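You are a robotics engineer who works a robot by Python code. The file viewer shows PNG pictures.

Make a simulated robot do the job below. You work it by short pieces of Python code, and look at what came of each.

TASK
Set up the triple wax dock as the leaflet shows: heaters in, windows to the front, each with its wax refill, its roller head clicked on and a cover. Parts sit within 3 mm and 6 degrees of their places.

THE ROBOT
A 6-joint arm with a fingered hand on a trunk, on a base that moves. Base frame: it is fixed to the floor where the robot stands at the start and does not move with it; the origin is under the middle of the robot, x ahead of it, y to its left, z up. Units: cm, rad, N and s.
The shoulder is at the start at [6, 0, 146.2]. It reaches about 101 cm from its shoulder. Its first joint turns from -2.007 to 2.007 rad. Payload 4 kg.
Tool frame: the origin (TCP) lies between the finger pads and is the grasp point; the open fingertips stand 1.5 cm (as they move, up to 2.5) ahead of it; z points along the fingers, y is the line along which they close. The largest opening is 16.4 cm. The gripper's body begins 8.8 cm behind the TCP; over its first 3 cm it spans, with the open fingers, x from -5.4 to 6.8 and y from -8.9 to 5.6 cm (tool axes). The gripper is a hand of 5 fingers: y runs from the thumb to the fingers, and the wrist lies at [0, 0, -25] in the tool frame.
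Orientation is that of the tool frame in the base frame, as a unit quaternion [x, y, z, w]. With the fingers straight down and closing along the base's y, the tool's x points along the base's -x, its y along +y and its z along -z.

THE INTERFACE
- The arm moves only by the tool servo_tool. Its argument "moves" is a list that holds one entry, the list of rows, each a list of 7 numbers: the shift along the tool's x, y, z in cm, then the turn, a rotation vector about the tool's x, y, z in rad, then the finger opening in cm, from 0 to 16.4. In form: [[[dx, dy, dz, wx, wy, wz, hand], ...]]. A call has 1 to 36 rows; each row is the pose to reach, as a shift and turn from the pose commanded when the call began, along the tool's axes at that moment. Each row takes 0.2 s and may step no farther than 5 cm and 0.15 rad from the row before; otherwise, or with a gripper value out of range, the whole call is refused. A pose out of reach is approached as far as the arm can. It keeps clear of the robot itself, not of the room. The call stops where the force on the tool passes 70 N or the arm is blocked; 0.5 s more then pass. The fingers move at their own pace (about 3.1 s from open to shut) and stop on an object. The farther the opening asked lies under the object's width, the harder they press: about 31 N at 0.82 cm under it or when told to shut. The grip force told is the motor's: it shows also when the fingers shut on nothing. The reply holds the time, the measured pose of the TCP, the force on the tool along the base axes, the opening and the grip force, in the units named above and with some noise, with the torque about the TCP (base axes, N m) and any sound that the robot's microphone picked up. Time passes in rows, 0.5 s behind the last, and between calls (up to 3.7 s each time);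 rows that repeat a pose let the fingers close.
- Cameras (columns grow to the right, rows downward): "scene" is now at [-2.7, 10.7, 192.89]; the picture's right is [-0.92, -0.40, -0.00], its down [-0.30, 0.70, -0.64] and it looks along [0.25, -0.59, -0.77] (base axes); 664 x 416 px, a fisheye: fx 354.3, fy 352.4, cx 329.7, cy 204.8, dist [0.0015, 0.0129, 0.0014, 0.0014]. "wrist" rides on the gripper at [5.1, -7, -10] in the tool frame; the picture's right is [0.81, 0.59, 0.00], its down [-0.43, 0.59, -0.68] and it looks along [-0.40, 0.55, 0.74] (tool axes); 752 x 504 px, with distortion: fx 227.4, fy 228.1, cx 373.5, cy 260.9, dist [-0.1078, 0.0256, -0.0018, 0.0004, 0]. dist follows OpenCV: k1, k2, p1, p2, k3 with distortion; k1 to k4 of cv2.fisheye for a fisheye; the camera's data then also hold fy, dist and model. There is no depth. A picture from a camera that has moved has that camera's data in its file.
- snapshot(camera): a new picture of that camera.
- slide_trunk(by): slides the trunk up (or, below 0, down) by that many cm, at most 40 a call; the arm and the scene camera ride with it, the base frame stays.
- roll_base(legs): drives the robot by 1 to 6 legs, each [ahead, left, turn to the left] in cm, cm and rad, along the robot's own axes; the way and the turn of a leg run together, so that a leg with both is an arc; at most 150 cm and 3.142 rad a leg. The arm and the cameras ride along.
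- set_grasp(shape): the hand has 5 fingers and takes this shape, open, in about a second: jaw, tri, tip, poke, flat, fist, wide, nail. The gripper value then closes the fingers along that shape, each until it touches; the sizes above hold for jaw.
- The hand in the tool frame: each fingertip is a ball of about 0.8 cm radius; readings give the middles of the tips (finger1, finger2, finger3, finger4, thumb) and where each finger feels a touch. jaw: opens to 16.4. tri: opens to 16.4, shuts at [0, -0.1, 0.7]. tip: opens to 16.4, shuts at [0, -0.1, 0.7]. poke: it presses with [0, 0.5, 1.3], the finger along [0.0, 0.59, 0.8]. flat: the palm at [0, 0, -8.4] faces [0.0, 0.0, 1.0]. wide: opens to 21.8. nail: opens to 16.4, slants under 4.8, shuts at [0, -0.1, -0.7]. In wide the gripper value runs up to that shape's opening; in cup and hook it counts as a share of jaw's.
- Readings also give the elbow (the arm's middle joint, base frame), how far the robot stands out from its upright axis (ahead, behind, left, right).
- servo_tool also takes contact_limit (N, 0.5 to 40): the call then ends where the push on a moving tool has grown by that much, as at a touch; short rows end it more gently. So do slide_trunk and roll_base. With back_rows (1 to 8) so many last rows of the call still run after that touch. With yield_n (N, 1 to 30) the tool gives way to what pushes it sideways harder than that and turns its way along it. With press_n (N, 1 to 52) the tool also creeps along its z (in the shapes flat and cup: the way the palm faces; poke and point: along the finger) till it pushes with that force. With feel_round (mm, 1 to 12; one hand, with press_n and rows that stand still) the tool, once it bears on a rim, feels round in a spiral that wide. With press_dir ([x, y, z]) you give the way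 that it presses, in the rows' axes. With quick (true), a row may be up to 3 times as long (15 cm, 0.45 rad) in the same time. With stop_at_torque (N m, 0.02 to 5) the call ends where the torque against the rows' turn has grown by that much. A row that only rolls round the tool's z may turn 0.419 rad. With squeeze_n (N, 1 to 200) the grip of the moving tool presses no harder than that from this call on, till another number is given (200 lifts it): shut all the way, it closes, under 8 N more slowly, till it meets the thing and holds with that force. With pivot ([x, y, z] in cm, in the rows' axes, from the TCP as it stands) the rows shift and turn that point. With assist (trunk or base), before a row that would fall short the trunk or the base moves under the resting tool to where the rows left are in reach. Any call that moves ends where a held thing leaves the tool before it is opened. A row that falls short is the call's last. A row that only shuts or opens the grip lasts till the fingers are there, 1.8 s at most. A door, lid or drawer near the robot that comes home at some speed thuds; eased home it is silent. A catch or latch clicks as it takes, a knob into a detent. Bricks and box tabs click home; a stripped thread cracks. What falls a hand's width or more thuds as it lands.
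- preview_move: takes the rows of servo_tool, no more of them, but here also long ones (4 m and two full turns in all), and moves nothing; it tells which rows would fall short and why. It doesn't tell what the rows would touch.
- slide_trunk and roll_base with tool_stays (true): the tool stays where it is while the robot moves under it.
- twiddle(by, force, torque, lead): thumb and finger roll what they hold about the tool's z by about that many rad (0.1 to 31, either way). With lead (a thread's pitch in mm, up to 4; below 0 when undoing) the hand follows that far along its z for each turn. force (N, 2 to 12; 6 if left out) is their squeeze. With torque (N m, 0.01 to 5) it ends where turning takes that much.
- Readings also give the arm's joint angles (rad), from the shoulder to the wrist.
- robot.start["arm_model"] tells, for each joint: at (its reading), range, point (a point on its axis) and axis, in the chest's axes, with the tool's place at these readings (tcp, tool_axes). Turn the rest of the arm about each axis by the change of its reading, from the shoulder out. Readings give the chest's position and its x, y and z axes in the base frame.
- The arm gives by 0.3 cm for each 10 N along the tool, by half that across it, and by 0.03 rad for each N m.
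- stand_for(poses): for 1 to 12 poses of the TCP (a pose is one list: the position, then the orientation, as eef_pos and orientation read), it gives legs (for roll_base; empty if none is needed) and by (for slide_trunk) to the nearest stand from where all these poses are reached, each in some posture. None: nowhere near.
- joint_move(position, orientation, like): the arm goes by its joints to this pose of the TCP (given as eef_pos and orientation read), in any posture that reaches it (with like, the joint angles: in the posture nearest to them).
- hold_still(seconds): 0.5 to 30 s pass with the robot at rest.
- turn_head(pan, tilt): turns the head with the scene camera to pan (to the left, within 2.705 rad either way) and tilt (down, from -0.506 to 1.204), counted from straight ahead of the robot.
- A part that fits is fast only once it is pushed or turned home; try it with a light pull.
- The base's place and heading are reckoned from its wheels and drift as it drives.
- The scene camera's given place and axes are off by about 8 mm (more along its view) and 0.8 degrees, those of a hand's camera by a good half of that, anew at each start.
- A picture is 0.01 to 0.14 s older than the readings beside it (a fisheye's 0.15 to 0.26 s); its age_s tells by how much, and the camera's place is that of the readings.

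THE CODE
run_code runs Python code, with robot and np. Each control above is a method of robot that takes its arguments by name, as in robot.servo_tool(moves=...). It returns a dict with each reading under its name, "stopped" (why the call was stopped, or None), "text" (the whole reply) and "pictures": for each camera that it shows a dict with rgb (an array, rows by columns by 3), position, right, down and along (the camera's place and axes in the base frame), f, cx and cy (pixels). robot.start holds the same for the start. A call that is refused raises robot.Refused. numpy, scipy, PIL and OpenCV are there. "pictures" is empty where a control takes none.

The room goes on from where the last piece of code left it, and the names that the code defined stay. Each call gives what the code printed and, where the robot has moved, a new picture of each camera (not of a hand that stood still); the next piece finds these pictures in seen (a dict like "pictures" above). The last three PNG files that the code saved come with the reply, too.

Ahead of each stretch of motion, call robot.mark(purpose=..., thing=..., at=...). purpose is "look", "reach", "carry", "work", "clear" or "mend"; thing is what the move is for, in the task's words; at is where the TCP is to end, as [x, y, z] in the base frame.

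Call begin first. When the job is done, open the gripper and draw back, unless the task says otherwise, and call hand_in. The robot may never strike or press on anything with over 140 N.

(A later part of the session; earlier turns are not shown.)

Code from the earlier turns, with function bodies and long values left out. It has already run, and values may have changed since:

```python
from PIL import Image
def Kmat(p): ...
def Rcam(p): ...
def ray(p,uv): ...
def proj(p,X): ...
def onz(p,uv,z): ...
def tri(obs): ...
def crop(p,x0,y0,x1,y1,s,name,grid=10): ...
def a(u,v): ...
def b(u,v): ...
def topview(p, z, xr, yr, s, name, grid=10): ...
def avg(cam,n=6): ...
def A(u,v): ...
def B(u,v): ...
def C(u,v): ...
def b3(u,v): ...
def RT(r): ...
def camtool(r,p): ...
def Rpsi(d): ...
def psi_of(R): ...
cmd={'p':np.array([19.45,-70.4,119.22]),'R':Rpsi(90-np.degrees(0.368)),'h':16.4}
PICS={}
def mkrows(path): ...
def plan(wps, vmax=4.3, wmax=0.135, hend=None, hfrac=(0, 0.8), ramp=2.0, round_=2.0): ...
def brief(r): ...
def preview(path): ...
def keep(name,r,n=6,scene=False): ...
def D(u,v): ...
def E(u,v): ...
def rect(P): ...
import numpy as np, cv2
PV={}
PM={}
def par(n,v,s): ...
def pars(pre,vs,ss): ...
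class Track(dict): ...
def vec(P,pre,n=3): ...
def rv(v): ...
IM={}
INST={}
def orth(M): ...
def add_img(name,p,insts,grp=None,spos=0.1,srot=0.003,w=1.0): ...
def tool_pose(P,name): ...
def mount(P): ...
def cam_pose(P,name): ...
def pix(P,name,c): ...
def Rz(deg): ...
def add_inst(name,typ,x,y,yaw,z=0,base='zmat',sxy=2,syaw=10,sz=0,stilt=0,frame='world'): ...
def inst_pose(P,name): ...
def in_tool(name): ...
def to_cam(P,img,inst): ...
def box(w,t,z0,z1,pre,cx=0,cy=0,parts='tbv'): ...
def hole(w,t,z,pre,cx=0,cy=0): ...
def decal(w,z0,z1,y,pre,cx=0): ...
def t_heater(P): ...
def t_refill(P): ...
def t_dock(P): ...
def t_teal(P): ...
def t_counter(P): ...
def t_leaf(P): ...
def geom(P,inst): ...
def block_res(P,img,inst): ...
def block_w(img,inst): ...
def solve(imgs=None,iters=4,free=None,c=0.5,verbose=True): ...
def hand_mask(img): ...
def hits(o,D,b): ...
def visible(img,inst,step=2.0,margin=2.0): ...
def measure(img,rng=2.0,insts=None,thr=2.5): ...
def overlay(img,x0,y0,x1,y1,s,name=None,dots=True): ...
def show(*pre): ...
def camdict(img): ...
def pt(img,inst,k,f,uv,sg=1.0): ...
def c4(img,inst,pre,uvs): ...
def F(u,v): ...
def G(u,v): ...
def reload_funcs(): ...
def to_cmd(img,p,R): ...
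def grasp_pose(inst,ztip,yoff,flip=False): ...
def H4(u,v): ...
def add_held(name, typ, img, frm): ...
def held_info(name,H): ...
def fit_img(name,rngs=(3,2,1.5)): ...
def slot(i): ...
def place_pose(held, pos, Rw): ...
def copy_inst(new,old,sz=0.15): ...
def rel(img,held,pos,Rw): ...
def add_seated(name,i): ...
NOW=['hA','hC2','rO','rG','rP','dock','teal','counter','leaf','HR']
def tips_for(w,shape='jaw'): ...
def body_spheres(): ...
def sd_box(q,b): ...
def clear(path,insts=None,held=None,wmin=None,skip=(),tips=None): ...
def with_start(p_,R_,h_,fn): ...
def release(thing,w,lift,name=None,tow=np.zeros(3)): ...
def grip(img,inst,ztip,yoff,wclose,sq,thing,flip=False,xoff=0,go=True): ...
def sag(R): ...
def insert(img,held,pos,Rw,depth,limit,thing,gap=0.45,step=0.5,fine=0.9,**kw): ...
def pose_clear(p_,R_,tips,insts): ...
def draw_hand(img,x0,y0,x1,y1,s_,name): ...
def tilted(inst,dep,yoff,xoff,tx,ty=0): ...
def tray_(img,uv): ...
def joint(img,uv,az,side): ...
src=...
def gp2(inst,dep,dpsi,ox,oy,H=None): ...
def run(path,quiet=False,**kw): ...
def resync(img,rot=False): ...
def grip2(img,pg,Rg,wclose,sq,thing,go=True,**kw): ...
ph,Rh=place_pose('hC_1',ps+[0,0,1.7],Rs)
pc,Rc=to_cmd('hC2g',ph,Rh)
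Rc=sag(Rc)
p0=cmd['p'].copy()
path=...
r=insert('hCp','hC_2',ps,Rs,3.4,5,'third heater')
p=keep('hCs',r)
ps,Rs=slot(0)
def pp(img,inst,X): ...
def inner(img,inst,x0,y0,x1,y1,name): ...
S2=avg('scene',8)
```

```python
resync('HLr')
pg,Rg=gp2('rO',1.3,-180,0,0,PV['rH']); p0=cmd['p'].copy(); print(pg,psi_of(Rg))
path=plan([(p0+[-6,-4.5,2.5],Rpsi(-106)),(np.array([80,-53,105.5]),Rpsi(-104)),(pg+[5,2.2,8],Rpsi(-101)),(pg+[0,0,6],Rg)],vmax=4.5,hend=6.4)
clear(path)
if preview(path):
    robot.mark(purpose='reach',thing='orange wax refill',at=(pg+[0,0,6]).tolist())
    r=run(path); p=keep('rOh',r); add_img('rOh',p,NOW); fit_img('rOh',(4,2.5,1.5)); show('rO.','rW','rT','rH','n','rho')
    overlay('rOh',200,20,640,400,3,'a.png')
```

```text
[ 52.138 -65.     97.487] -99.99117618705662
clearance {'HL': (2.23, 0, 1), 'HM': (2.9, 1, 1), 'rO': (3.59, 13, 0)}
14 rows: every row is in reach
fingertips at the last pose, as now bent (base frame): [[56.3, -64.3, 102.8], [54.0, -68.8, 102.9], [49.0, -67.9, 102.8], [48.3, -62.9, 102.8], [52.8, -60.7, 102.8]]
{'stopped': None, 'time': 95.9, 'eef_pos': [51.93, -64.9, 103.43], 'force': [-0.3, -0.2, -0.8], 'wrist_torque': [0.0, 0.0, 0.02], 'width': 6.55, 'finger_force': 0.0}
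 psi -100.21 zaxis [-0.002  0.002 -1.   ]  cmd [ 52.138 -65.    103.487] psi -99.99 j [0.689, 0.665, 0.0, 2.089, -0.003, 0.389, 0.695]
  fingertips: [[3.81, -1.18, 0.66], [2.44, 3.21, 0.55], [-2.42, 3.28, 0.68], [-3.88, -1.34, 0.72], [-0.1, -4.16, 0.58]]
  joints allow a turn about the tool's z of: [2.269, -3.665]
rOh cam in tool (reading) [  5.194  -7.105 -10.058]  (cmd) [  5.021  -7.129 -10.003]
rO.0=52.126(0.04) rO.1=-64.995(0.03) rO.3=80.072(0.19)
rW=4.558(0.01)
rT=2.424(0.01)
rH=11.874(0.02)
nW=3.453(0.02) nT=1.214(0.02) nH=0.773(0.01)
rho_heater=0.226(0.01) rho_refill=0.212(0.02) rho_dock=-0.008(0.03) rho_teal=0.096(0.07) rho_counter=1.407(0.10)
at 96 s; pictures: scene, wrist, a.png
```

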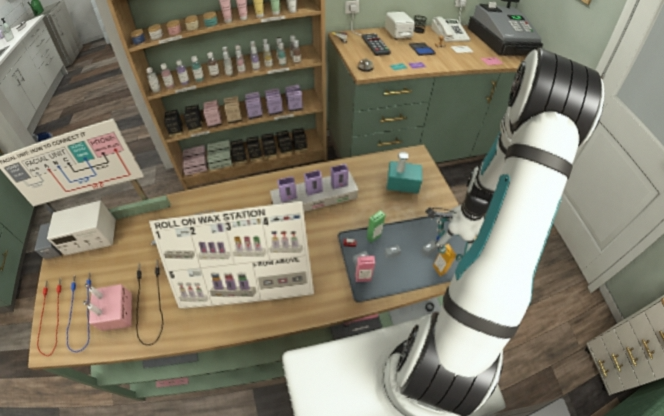

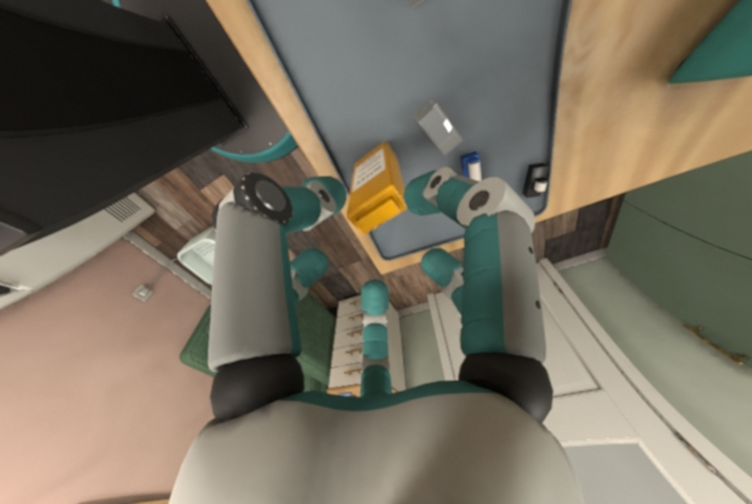

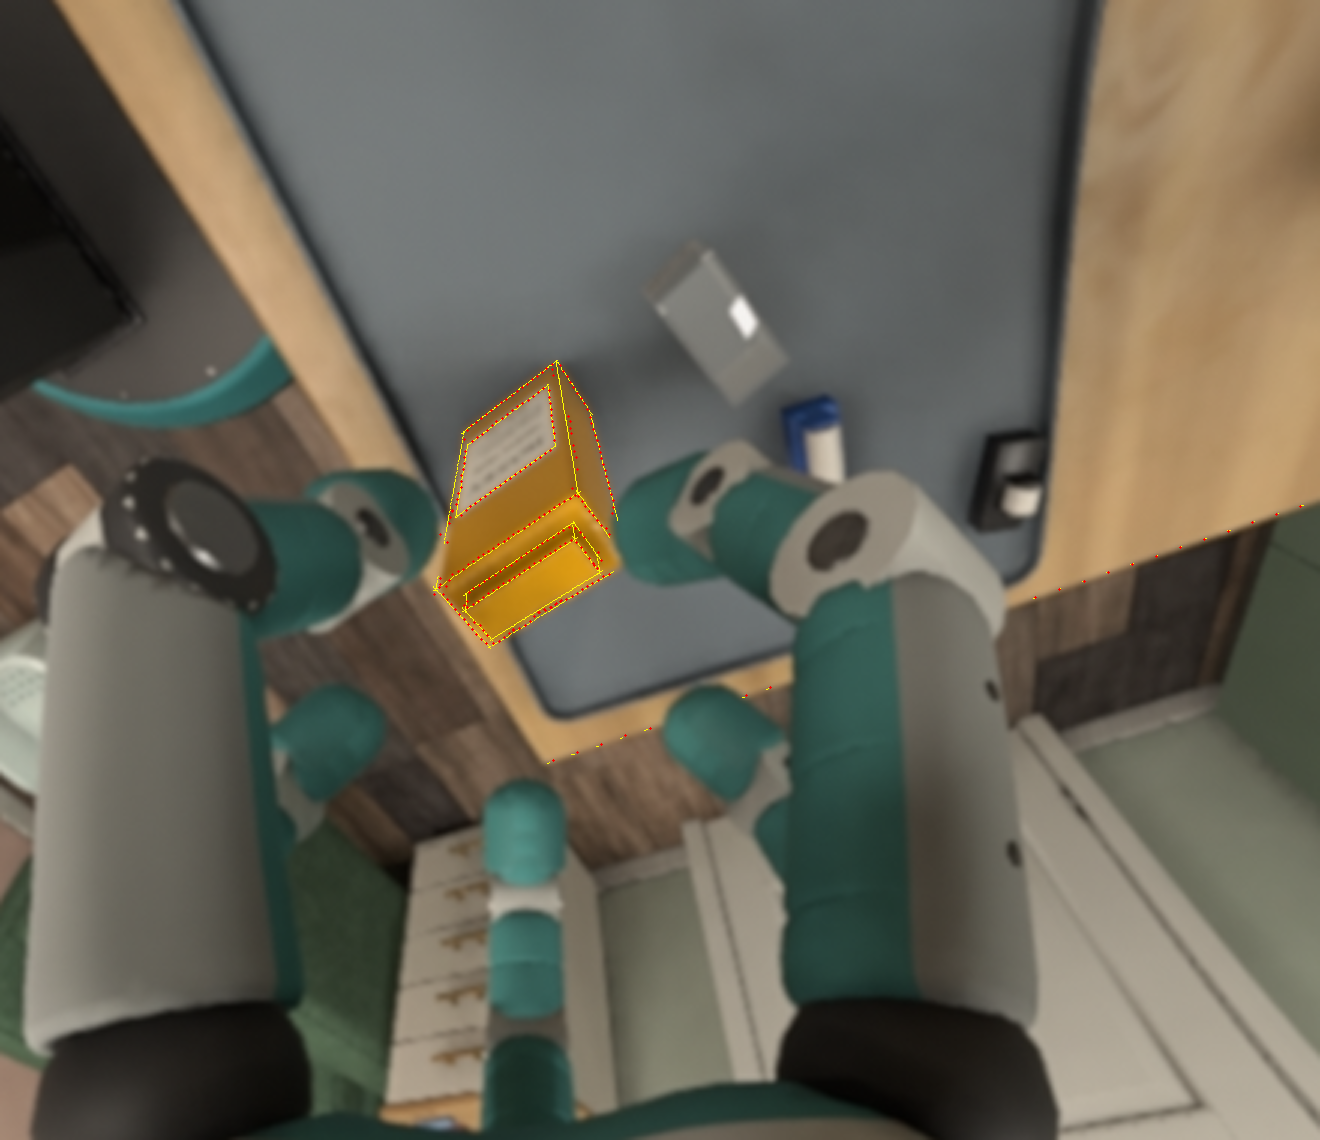

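```python
PV['rO.3']-=180; PM['rO.3']-=180   # it is the same either way round; count its front as the thumb's side
for im in IM:
    if 'rO' in IM[im]['insts']: measure(im,1.5,['rO'])
pg,Rg=gp2('rO',1.3,0,0,0.2,PV['rH'])
r=grip2('rOh',pg,Rg,2.2,7,'orange wax refill'); p=keep('rOg',r)
NOW.remove('rO')
add_img('rOg',p,NOW); add_held('rO_1','refill','rOg','rO'); IM['rOg']['insts'].append('rO_1')
held_info('rO_1',PV['rH'])
fit_img('rOg',(5,3,2,1.5)); held_info('rO_1',PV['rH']); show('rW','rT','rH','n','rho')
overlay('rOg',280,120,480,320,6,'a.png');
```

```text
clearance {'rO': (0.67, 4, 0)}
7 rows: every row is in reach
fingertips at the last pose, as now bent (base frame): [[56.1, -64.7, 96.7], [53.9, -68.9, 96.8], [49.2, -68.1, 96.7], [48.5, -63.3, 96.7], [52.8, -61.2, 96.8]]
{'stopped': None, 'time': 102.3, 'eef_pos': [52.07, -65.22, 97.39], 'force': [-0.8, -0.9, -2.3], 'wrist_torque': [0.01, 0.01, -0.03], 'width': 4.07, 'finger_force': 7.0}
 psi -99.76 zaxis [ 0.004 -0.    -1.   ]  cmd [ 52.195 -65.332  97.442] psi -99.59 j [0.693, 0.829, 0.0, 2.023, 0.009, 0.284, 0.672]
  mean force: [0.01, 0.0, -0.55]
  fingertips: [[2.75, -0.75, 0.64], [1.21, 1.86, 0.34], [-1.2, 1.67, 0.39], [-3.06, -0.89, 0.55], [0.01, -2.14, 0.36]]
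  touch: [[2.19, -0.77, 0.72], [1.31, 1.05, 0.43], [-1.14, 1.17, 0.37], [-2.35, -0.9, 0.64], -]
  joints allow a turn about the tool's z of: [2.269, -3.665]
rOg cam in tool (reading) [  5.299  -7.128 -10.017]  (cmd) [  5.167  -7.16  -10.   ]
rO_1 bottom [-0.117 -0.188 11.099] top [-0.117 -0.188 -0.776] yaw -0.17 tilt x 0.00 y 0.00 sd [0, 0, 0, 0, 0, 0]
rO_1 bottom [-0.188 -0.155 11.018] top [-0.112 -0.181 -0.861] yaw -0.40 tilt x 0.13 y -0.36 sd [np.float64(0.04), np.float64(0.04), np.float64(0.06), np.float64(0.39), np.float64(0.19), np.float64(0.15)]
rW=4.556(0.01)
rT=2.424(0.01)
rH=11.879(0.02)
nW=3.464(0.02) nT=1.220(0.01) nH=0.769(0.01)
rho_heater=0.226(0.01) rho_refill=0.217(0.02) rho_dock=-0.009(0.03) rho_teal=0.088(0.07) rho_counter=1.409(0.10)
at 105 s; pictures: scene, wrist, a.png
```

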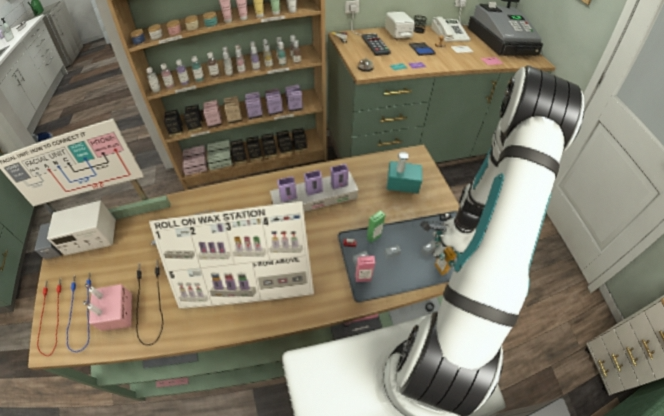

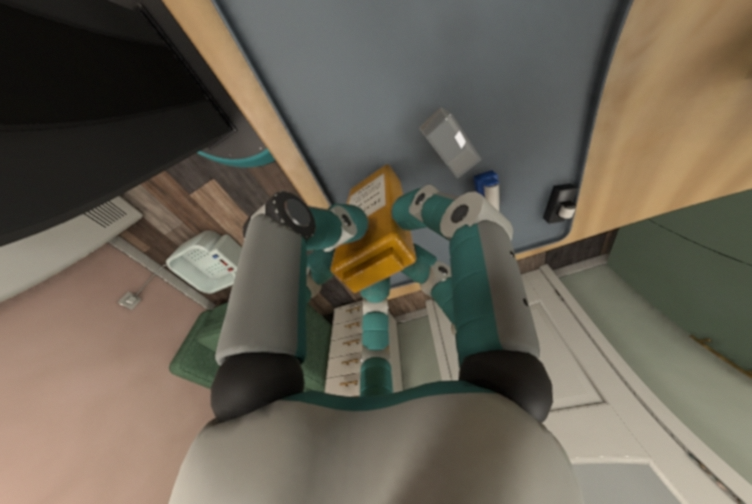

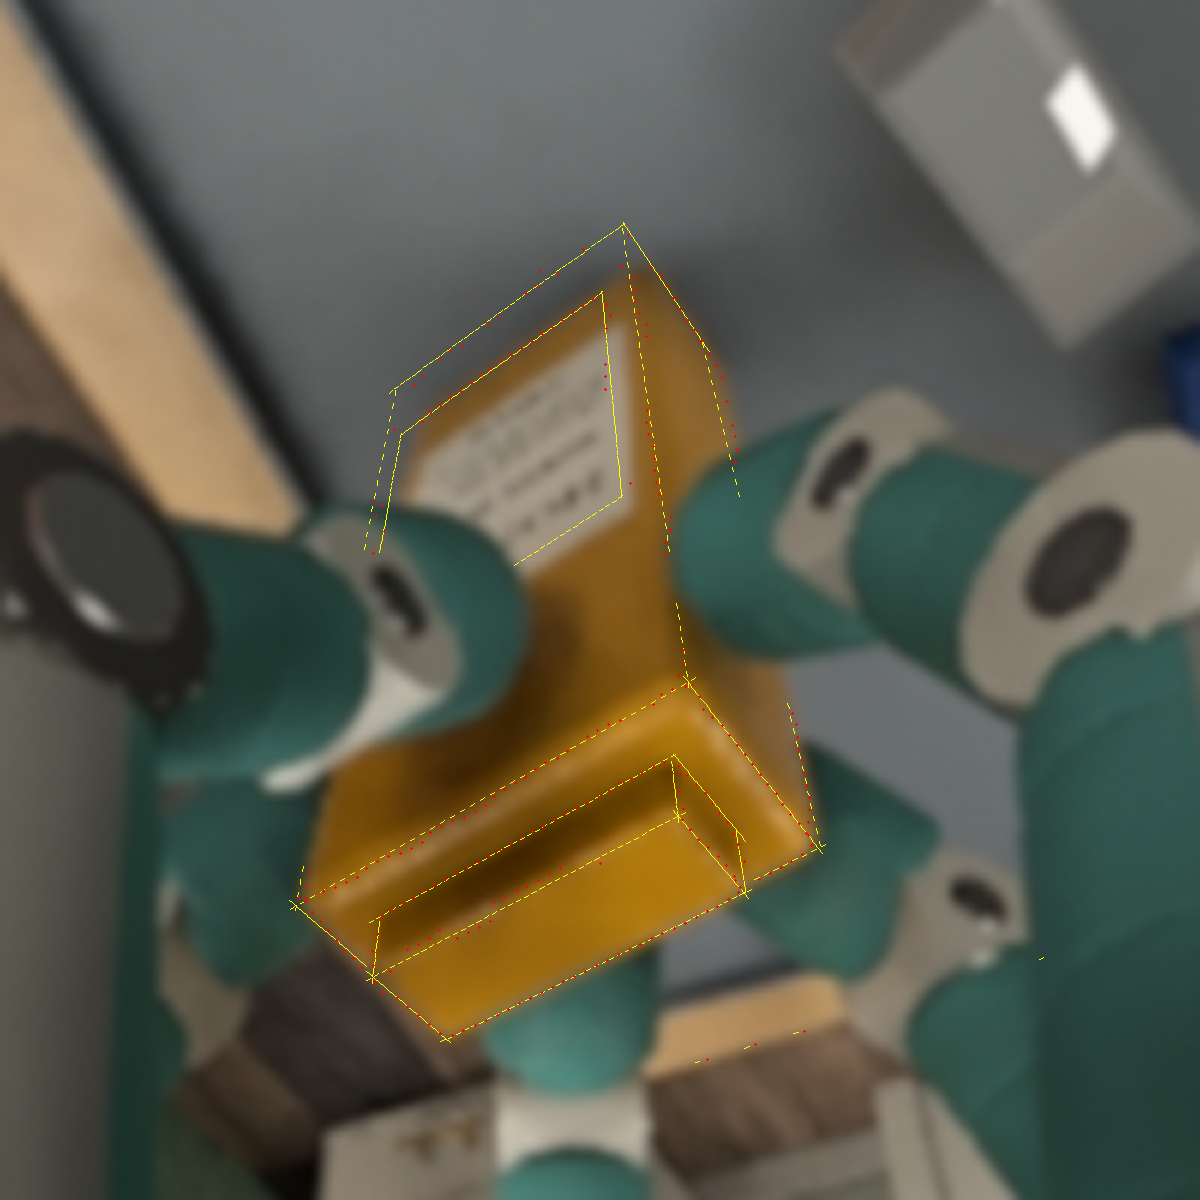

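```python
src=src.replace("if 'b' in parts: E[pre+'b'+n]=(pt(a,z0),pt(b,z0),nn,nn)","if 'b' in parts: E[pre+'b'+n]=(pt(a,z0),pt(b,z0),nn,-Z_ if (pre=='' and z0==0) else nn)")
reload_funcs()
def score(img,inst):
    r=block_res(PV,img,inst); w=block_w(img,inst); return float((w**2*np.exp(-(r/0.5)**2)).sum())
def search_held(img,inst,H,txs=(-4,-2,0,2,4,6),tys=(-2,0,2)):
    v0=vec(PV,inst+'.',6); R,t=inst_pose(PV,inst); top=t+R[:,2]*H; res=[]
    for tx in txs:
        for ty in tys:
            for i in range(6): PV[inst+'.%d'%i]=v0[i]
            PV[inst+'.4']+=tx; PV[inst+'.5']+=ty; R,_=inst_pose(PV,inst); b=top-R[:,2]*H
            for i in range(3): PV[inst+'.%d'%i]=b[i]
            for rng in(2.5,1.5):
                measure(img,rng,[inst]); solve([img],2,free=lambda k:k.startswith(inst+'.'),verbose=False)
            res.append((score(img,inst),vec(PV,inst+'.',6)))
    res.sort(key=lambda q:-q[0]); print([(round(q[0]),q[1][3:].round(1).tolist()) for q in res[:6]])
    for i in range(6): PV[inst+'.%d'%i]=PM[inst+'.%d'%i]=res[0][1][i]
search_held('rOg','rO_1',PV['rH'])
for it in range(2):
    for im in IM: measure(im,1.5)
    solve(iters=2)
held_info('rO_1',PV['rH']); show('rW','rT','rH','n','rho','hW','hT','hH','hw','ht','z','w.t','sdepth','dH')
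overlay('rOg',280,120,480,320,6,'a.png');
```

```text
[(159, [-0.3, 3.0, -0.3]), (158, [-0.3, 3.0, -0.3]), (157, [-0.3, 3.1, -0.3]), (131, [0.2, 3.1, -0.6]), (124, [-0.5, 2.8, -2.2]), (121, [-0.3, 5.5, -1.6])]
n 18885 median |r| 0.19 params 328
n 18944 median |r| 0.18 params 328
rO_1 bottom [-0.209  0.511 11.04 ] top [-0.122 -0.155 -0.981] yaw -0.34 tilt x 3.17 y -0.40 sd [np.float64(0.04), np.float64(0.04), np.float64(0.06), np.float64(0.33), np.float64(0.15), np.float64(0.13)]
rW=4.572(0.01)
rT=2.435(0.01)
rH=12.040(0.02)
nW=3.486(0.02) nT=1.239(0.01) nH=0.770(0.01)
rho_heater=0.238(0.01) rho_refill=0.255(0.02) rho_dock=0.025(0.03) rho_teal=0.214(0.07) rho_counter=1.316(0.10)
hW=5.340(0.01)
hT=3.156(0.01)
hH=10.916(0.02)
hw=4.682(0.01) hww=1.429(0.01) hw0=5.378(0.02) hw1=9.726(0.02)
ht=2.482(0.01)
zmat=86.293(0.05) ztab=86.121(0.06)
w.t0=-0.018(0.03) w.t1=-0.356(0.03) w.t2=-0.256(0.05)
sdepth=2.829(0.02)
dH=4.560(0.02)
at 105 s; pictures: a.png
```

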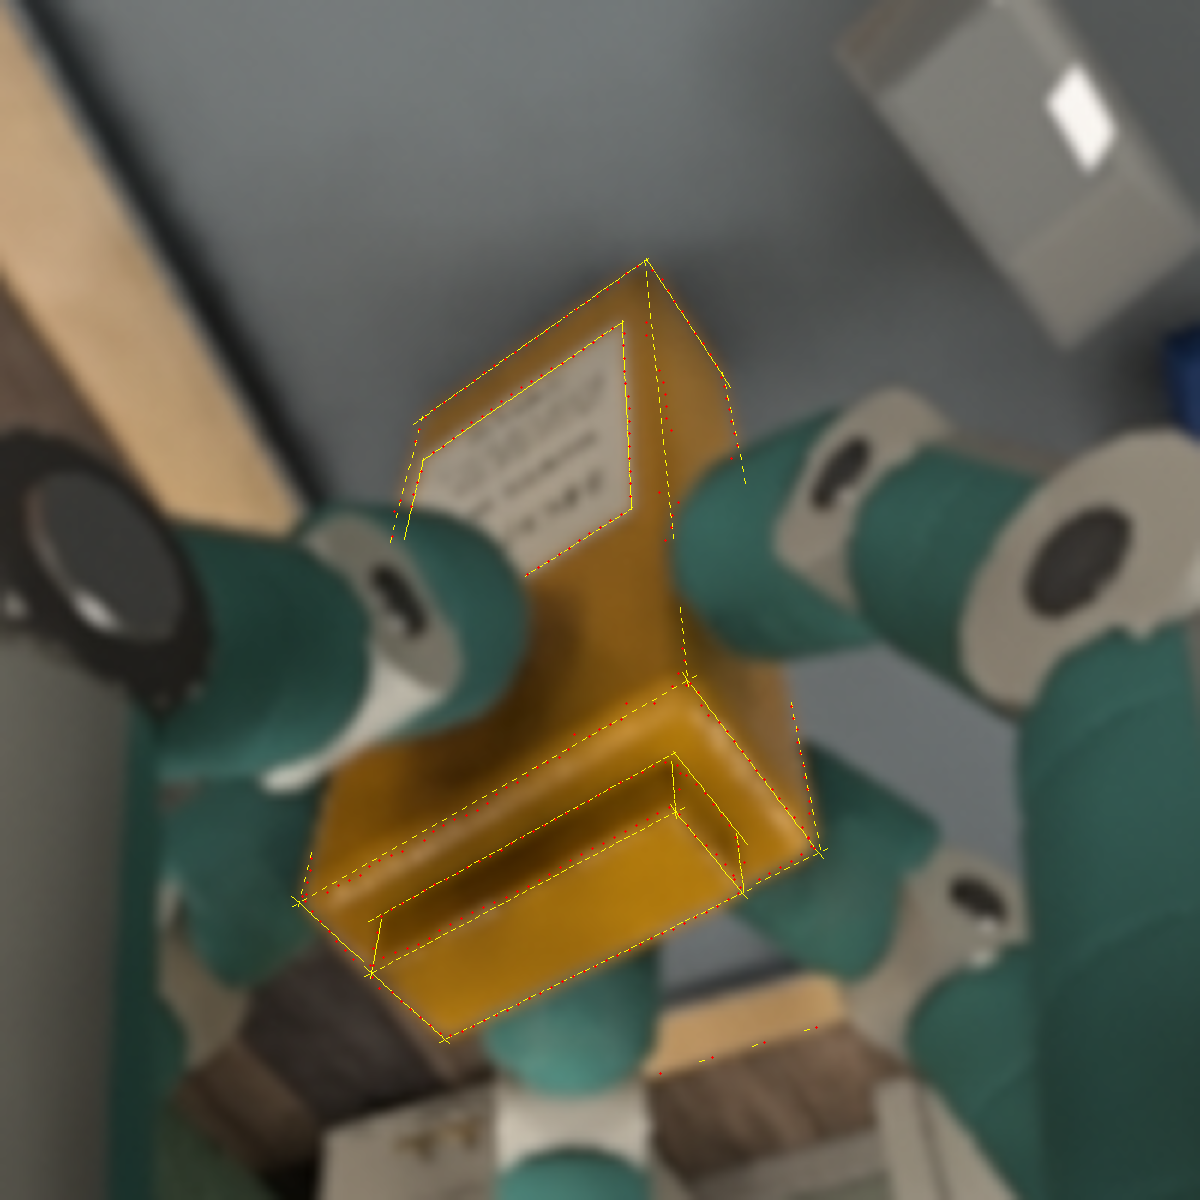

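```python
def mouth(H):
    R,t=inst_pose(PV,H); return t+R[:,2]*PV['hH'],R
def carry_refill(img,held,H,thing,mid,extra_tilt=1.0,sq=11):
    ps,Rs=mouth(H); ph,Rh=place_pose(held,ps+[0,0,1.1],Rs)
    # expect the foot to swing a little further as the grip firms
    Rt=Rh@rv([np.radians(extra_tilt),0,0]); pc,Rc=to_cmd(img,ph,Rt); Rc=sag(Rc); print(ph,psi_of(Rh),Rh[:,2],Rc[:,2])
    p0=cmd['p'].copy(); a0=psi_of(cmd['R']); a1=psi_of(Rc)
    wp=[(p0+[0,0,10],cmd['R']),(np.r_[p0[:2]+0.08*(pc-p0)[:2],112.6],Rpsi(a0+0.08*(a1-a0)))]
    if mid is not None: wp.append((np.r_[mid,112.8],Rpsi(a0+0.6*(a1-a0))))
    wp+=[(np.r_[pc[:2]+0.08*(p0-pc)[:2],pc[2]+1.5],Rc),(pc,Rc)]
    path=[(p0,cmd['R'],cmd['h'])]+plan(wp,vmax=4.3)
    c=clear(path[2:],held=held,tips=IM[img]['p']['r']['fingertips'])
    if not preview(path) or min(v[0] for k,v in c.items() if k!='tray')<0.5: return None
    robot.mark(purpose='carry',thing=thing,at=ph.tolist())
    return run(path,squeeze_n=sq)
r=carry_refill('rOg','rO_1','HL','orange wax refill',np.array([82,-52.]))
if r:
    p=keep('rOp',r); copy_inst('rO_2','rO_1',0.08); add_img('rOp',p,NOW+['rO_2'])
    search_held('rOp','rO_2',PV['rH'],(-2,0,2,4),(-1.5,0,1.5)); fit_img('rOp',(3,2,1.5,1.5)); held_info('rO_2',PV['rH']); rel('rOp','rO_2',*mouth('HL'))
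    overlay('rOp',280,80,480,320,5,'a.png')
```

```text
[101.318 -40.315 110.921] -17.83468996299512 [-0.051  0.024 -0.998] [-0.058  0.025 -0.998]
clearance {'HL': (1.12, 16, 5), 'tray': (1.73, 0), 'HM': (2.34, 15, 7), 'rG': (2.5, 7, 5)}
19 rows: every row is in reach
fingertips at the last pose, as now bent (base frame): [[101.3, -37.5, 110.4], [103.3, -39.8, 110.6], [102.5, -42.0, 110.5], [99.5, -43.0, 110.4], [99.2, -39.7, 110.7]]
{'stopped': None, 'time': 112.8, 'eef_pos': [101.31, -40.41, 110.97], 'force': [-0.6, 0.2, -0.5], 'wrist_torque': [-0.01, 0.0, 0.03], 'width': 3.99, 'finger_force': 11.5}
 psi -17.65 zaxis [-0.061  0.022 -0.998]  cmd [101.343 -40.457 110.948] psi -17.66 j [-0.171, 1.22, 0.0, 0.733, 0.012, 1.25, 0.108]
  fingertips: [[2.67, -0.79, 0.66], [1.2, 1.6, 0.28], [-1.06, 1.55, 0.3], [-2.98, -0.85, 0.64], [-0.01, -2.05, 0.3]]
  touch: [[2.2, -0.82, 0.69], [1.21, 0.95, 0.45], [-1.12, 1.11, 0.38], [-2.49, -0.86, 0.59], [0.02, -1.42, 0.27]]
  joints allow a turn about the tool's z of: [2.793, -2.967]
rOp cam in tool (reading) [ 5.084 -6.835 -9.974]  (cmd) [ 5.155 -6.859 -9.99 ]
[(168, [0.3, 4.0, 0.0]), (147, [-0.1, 1.6, 1.4]), (135, [0.9, 4.0, 0.9]), (134, [0.0, 4.6, -0.5]), (134, [0.6, 4.7, -0.0]), (126, [-0.3, 1.6, 0.2])]
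rO_2 bottom [-0.141  0.651 11.065] top [-0.151 -0.203 -0.966] yaw 0.27 tilt x 4.06 y 0.03 sd [np.float64(0.04), np.float64(0.04), np.float64(0.05), np.float64(0.31), np.float64(0.14), np.float64(0.13)]
held underside vs target: offset [0.068 0.17  1.096] turn deg [0.322 0.228 0.889]
at 113 s; pictures: scene, wrist, a.png
```

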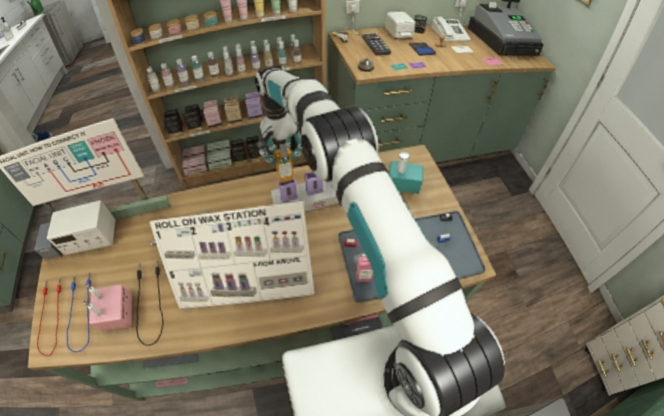

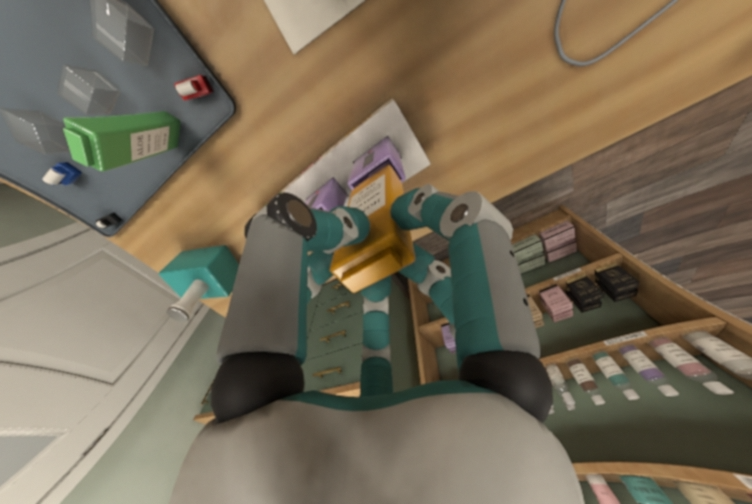

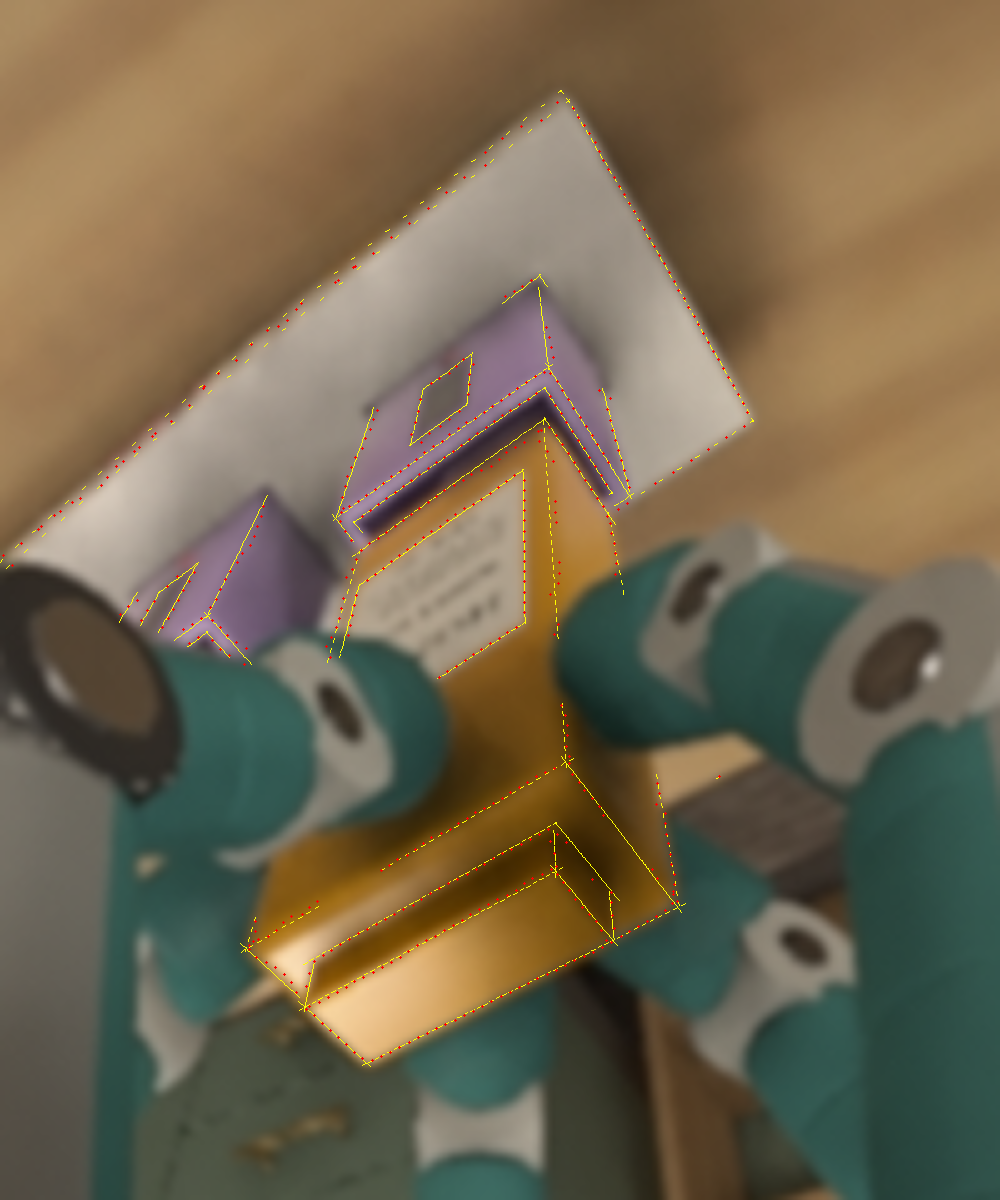

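```python
def insert2(img,held,pos,Rw,zs,limit,thing,endz,bias=(0,0),**kw):
    ph,Rh=place_pose(held,pos+Rw[:,0]*bias[0]+Rw[:,1]*bias[1],Rw); pc,Rc=to_cmd(img,ph,Rh); h=cmd['h']; up=Rw[:,2]
    path=[(pc+up*z,Rc,h) for z in zs]
    if not preview(path): return None
    robot.mark(purpose='carry',thing=thing,at=(ph+up*endz).tolist())
    r=run(path,contact_limit=limit,**kw)
    print(' sunk by %.2f'%((ph-np.array(r['eef_pos']))@up))
    return r
zs=[0.85,0.55,0.3,0.05,-0.2,-0.5]+list(np.arange(-1,-8.1,-0.5))+list(np.arange(-8.3,-9.6,-0.3))
r=insert2('rOp','rO_2',*mouth('HL'),zs,4,'orange wax refill',-9); p=keep('rOs',r)
crop(p,280,80,480,320,5,'a.png');
```

```text
26 rows: every row is in reach
fingertips at the last pose, as now bent (base frame): [[101.3, -37.4, 99.8], [103.1, -39.6, 100.0], [102.4, -41.8, 100.0], [99.4, -42.7, 99.8], [99.3, -39.6, 100.2]]
{'stopped': None, 'time': 118.4, 'eef_pos': [101.21, -40.33, 100.54], 'force': [0.7, -0.1, 0.5], 'wrist_torque': [0.0, 0.0, 0.01], 'width': 4.0, 'finger_force': 10.9}
 psi -18.73 zaxis [-0.061  0.023 -0.998]  cmd [101.278 -40.32  100.351] psi -18.56 j [-0.173, 1.431, 0.0, 0.602, 0.014, 1.169, 0.126]
  fingertips: [[2.67, -0.79, 0.66], [1.2, 1.6, 0.28], [-1.06, 1.55, 0.3], [-2.98, -0.85, 0.64], [-0.01, -2.05, 0.3]]
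  touch: [[2.22, -0.78, 0.61], [1.19, 1.02, 0.5], [-1.09, 1.0, 0.33], [-2.43, -0.91, 0.69], [-0.03, -1.45, 0.13]]
  joints allow a turn about the tool's z of: [2.793, -3.142]
 sunk by 9.33
rOs cam in tool (reading) [ 5.23  -6.886 -9.993]  (cmd) [  5.221  -6.976 -10.155]
at 118 s; pictures: scene, wrist, a.png
```

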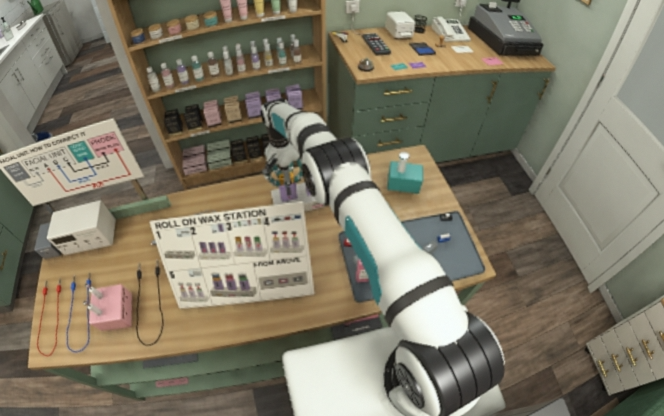

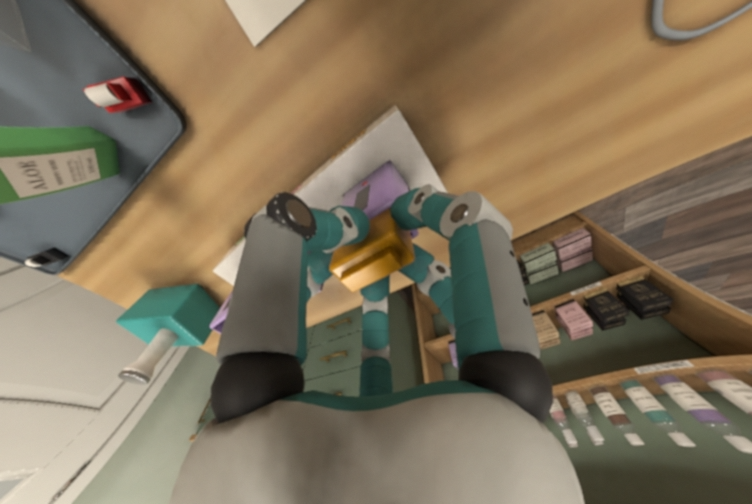

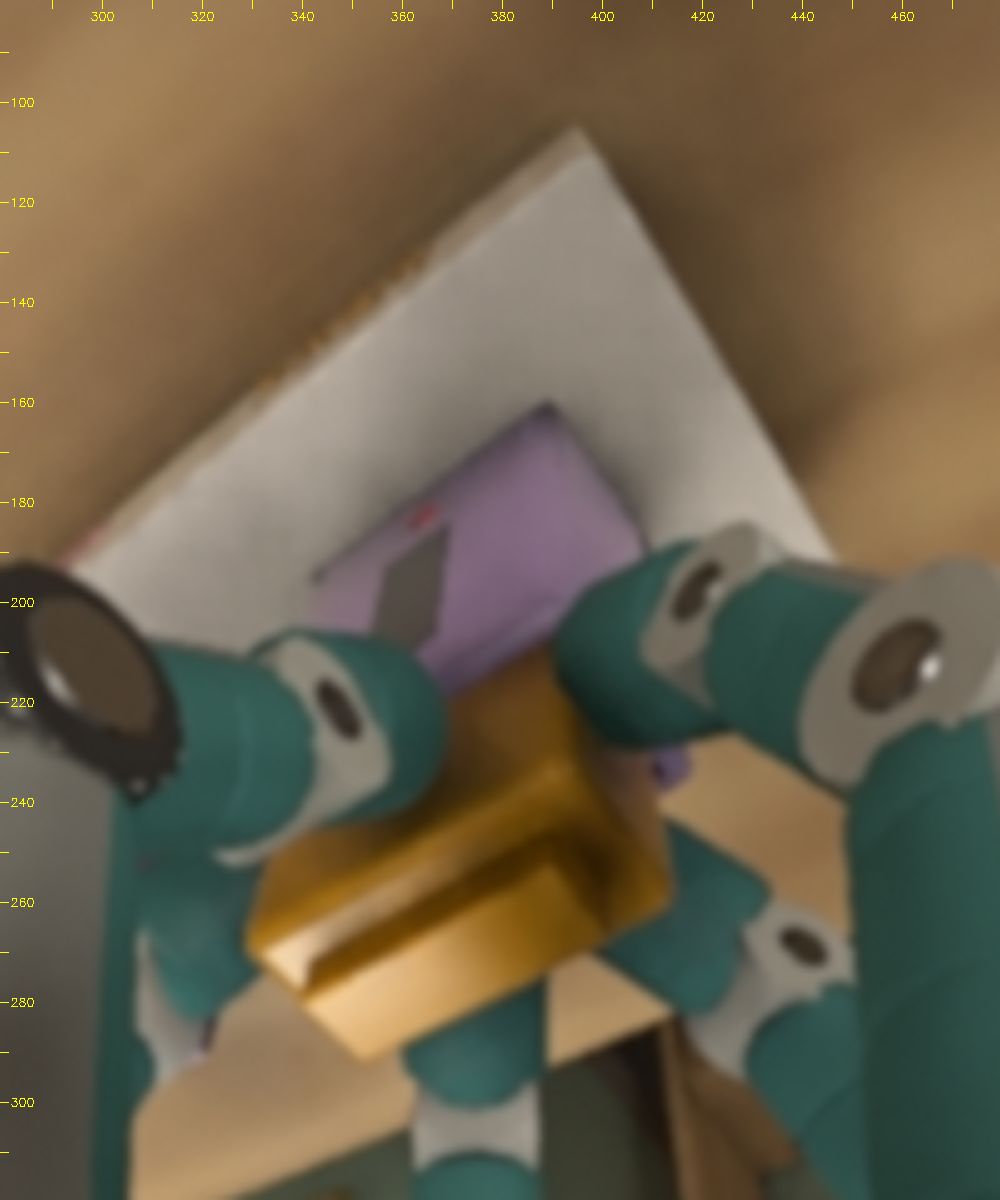

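```python
copy_inst('rO_3','rO_2',0.08); add_img('rOs',PICS['rOs'],NOW+['rO_3']); IM['rOs']['tight']={('HL','rO_3')}
fit_img('rOs'); held_info('rO_3',PV['rH']); rel('rOs','rO_3',*mouth('HL'))
p0=cmd['p'].copy()
robot.mark(purpose='work',thing='orange wax refill',at=(p0+[0,0,-0.2]).tolist())
r=run([(p0+[0,0,-z],cmd['R'],cmd['h']) for z in(0.15,0.3,0.45,0.6)],contact_limit=4); p=keep('rOs2',r)
copy_inst('rO_4','rO_3',0.1); add_img('rOs2',p,NOW+['rO_4']); IM['rOs2']['tight']={('HL','rO_4')}
fit_img('rOs2'); held_info('rO_4',PV['rH']); rel('rOs2','rO_4',*mouth('HL'));
```

```text
rO_3 bottom [-0.051  0.614 11.082] top [-0.157 -0.236 -0.953] yaw -0.51 tilt x 4.03 y 0.54 sd [np.float64(0.13), np.float64(0.22), np.float64(0.05), np.float64(0.41), np.float64(0.98), np.float64(0.52)]
held underside vs target: offset [-0.144  0.01  -9.374] turn deg [ 0.193  0.697 -0.999]
{'stopped': "stopped in row 2: the force on the tool changed by as much as was asked; the commanded pose now lies on the row's line, as far along as the tool got", 'time': 119.4, 'eef_pos': [101.36, -40.33, 100.52], 'force': [0.2, -0.5, 1.7], 'wrist_torque': [0.03, 0.03, 0.04], 'width': 4.03, 'finger_force': 11.1}
 psi -18.73 zaxis [-0.062  0.025 -0.998]  cmd [101.36 -40.33 100.52] psi -18.56 j [-0.173, 1.438, 0.0, 0.588, 0.014, 1.178, 0.126]
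  fingertips: [[2.67, -0.79, 0.66], [1.2, 1.6, 0.28], [-1.06, 1.55, 0.3], [-2.98, -0.85, 0.64], [-0.01, -2.05, 0.3]]
  touch: [[2.21, -0.78, 0.66], [1.19, 1.01, 0.44], [-1.14, 1.01, 0.39], [-2.4, -0.88, 0.71], [0.0, -1.39, 0.27]]
  joints allow a turn about the tool's z of: [2.793, -3.142]
  stopped in row 2: the force on the tool changed by as much as was asked; the commanded pose now lies on the row's line, as far along as the tool got
rOs2 cam in tool (reading) [ 5.067 -7.011 -9.969]  (cmd) [ 5.077 -7.012 -9.963]
rO_4 bottom [-0.022  0.61  11.083] top [-0.155 -0.213 -0.957] yaw 0.01 tilt x 3.91 y 0.63 sd [np.float64(0.13), np.float64(0.22), np.float64(0.05), np.float64(0.41), np.float64(0.96), np.float64(0.52)]
held underside vs target: offset [-0.156  0.03  -9.386] turn deg [-0.044  0.865 -0.549]
at 119 s; pictures: scene, wrist
```

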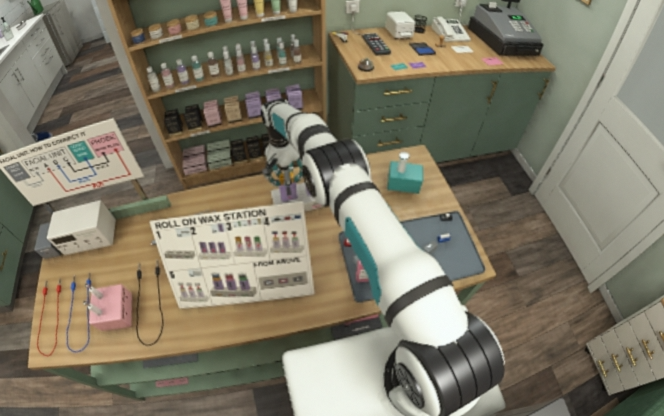

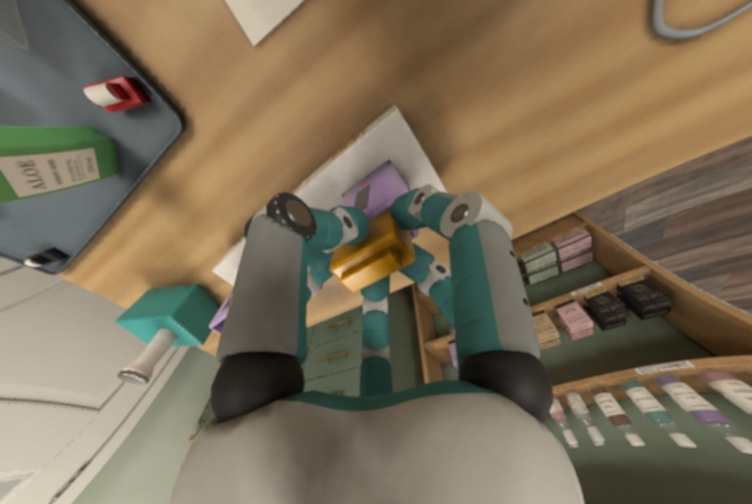

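```python
release('orange wax refill',5.8,4.5,'ROr')
par('rdepth',9.39,0.3)
def add_refill(name,H):
    INST[name]=dict(typ='refill',frame=H,base=lambda P:np.array([0,0,P['hH']-P['rdepth']]))
    pars(name+'.',[0]*6,[0.08,0.08,0.03,1.5,0.3,0.3])
add_refill('RL','HL'); NOW.append('RL'); add_img('ROr',PICS['ROr'],NOW); IM['ROr']['tight']={('dock','HL'),('HL','dock'),('HL','RL'),('RL','HL')}
fit_img('ROr'); show('RL.','HL.','rdepth'); overlay('ROr',280,80,480,320,5,'b.png')
resync('ROr')
pg,Rg=gp2('rP',1.3,0,0,0.2,PV['rH']); p0=cmd['p'].copy(); print(pg,psi_of(Rg))
path=plan([(p0+[-7,-3.5,1.5],Rpsi(-21)),(np.array([82,-49,106]),Rpsi(-25)),(pg+[4,-1.5,7.5],Rpsi(-30)),(pg+[0,0,6],Rg)],vmax=4.3,hend=6.2)
c=clear(path)
if preview(path) and min(v[0] for v in c.values())>1:
    robot.mark(purpose='reach',thing='pink wax refill',at=(pg+[0,0,6]).tolist())
    r=run(path); p=keep('rPh',r); add_img('rPh',p,NOW); fit_img('rPh',(4,2.5,1.5)); show('rP.')
    overlay('rPh',100,0,752,400,2,'a.png')
```

```text
{'stopped': None, 'time': 121.9, 'eef_pos': [101.36, -40.39, 104.92], 'force': [0.2, 0.8, -0.9], 'wrist_torque': [0.02, 0.03, 0.0], 'width': 5.9, 'finger_force': 0.1}
 psi -18.73 zaxis [-0.061  0.023 -0.998]  cmd [101.36 -40.33 105.02] psi -18.56 j [-0.173, 1.325, 0.0, 0.688, 0.014, 1.19, 0.127]
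  fingertips: [[3.5, -1.13, 0.68], [2.07, 2.89, 0.56], [-2.27, 2.9, 0.62], [-3.53, -1.05, 0.61], [-0.05, -3.73, 0.65]]
  joints allow a turn about the tool's z of: [2.793, -3.142]
ROr cam in tool (reading) [  5.226  -7.057 -10.052]  (cmd) [ 5.191 -7.048 -9.93 ]
RL.0=0.012(0.05) RL.1=-0.020(0.06) RL.2=-0.002(0.03) RL.3=-0.066(0.54) RL.4=0.085(0.24) RL.5=0.039(0.23)
HL.0=-0.012(0.03) HL.1=0.013(0.02) HL.2=-0.002(0.01) HL.3=-0.629(0.22) HL.4=0.129(0.13) HL.5=-0.025(0.13)
rdepth=9.630(0.09)
[ 64.493 -43.947  97.668] -30.61880874416716
clearance {'RL': (1.91, 1, 1), 'rP': (3.51, 10, 3), 'leaf': (3.66, 4, 5)}
11 rows: every row is in reach
fingertips at the last pose, as now bent (base frame): [[65.2, -40.4, 103.1], [68.0, -43.6, 103.1], [65.9, -47.4, 103.1], [61.7, -46.4, 103.1], [61.2, -42.0, 103.1]]
{'stopped': None, 'time': 124.5, 'eef_pos': [64.34, -44.07, 103.56], 'force': [0.0, 0.2, 0.2], 'wrist_torque': [0.01, -0.01, -0.04], 'width': 6.25, 'finger_force': 0.0}
 psi -30.51 zaxis [-0.002 -0.001 -1.   ]  cmd [ 64.493 -43.947 103.668] psi -30.62 j [0.106, 0.588, 0.0, 2.267, 0.002, 0.288, 0.058]
  fingertips: [[3.68, -1.2, 0.62], [2.32, 3.09, 0.65], [-2.22, 3.2, 0.61], [-3.62, -1.2, 0.69], [0.02, -3.92, 0.6]]
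  joints allow a turn about the tool's z of: [2.967, -2.967]
rPh cam in tool (reading) [  5.226  -6.988 -10.102]  (cmd) [ 5.047 -7.057 -9.992]
rP.0=64.310(0.03) rP.1=-43.879(0.04) rP.3=-31.194(0.32)
at 124 s; pictures: scene, wrist, b.png, a.png
```

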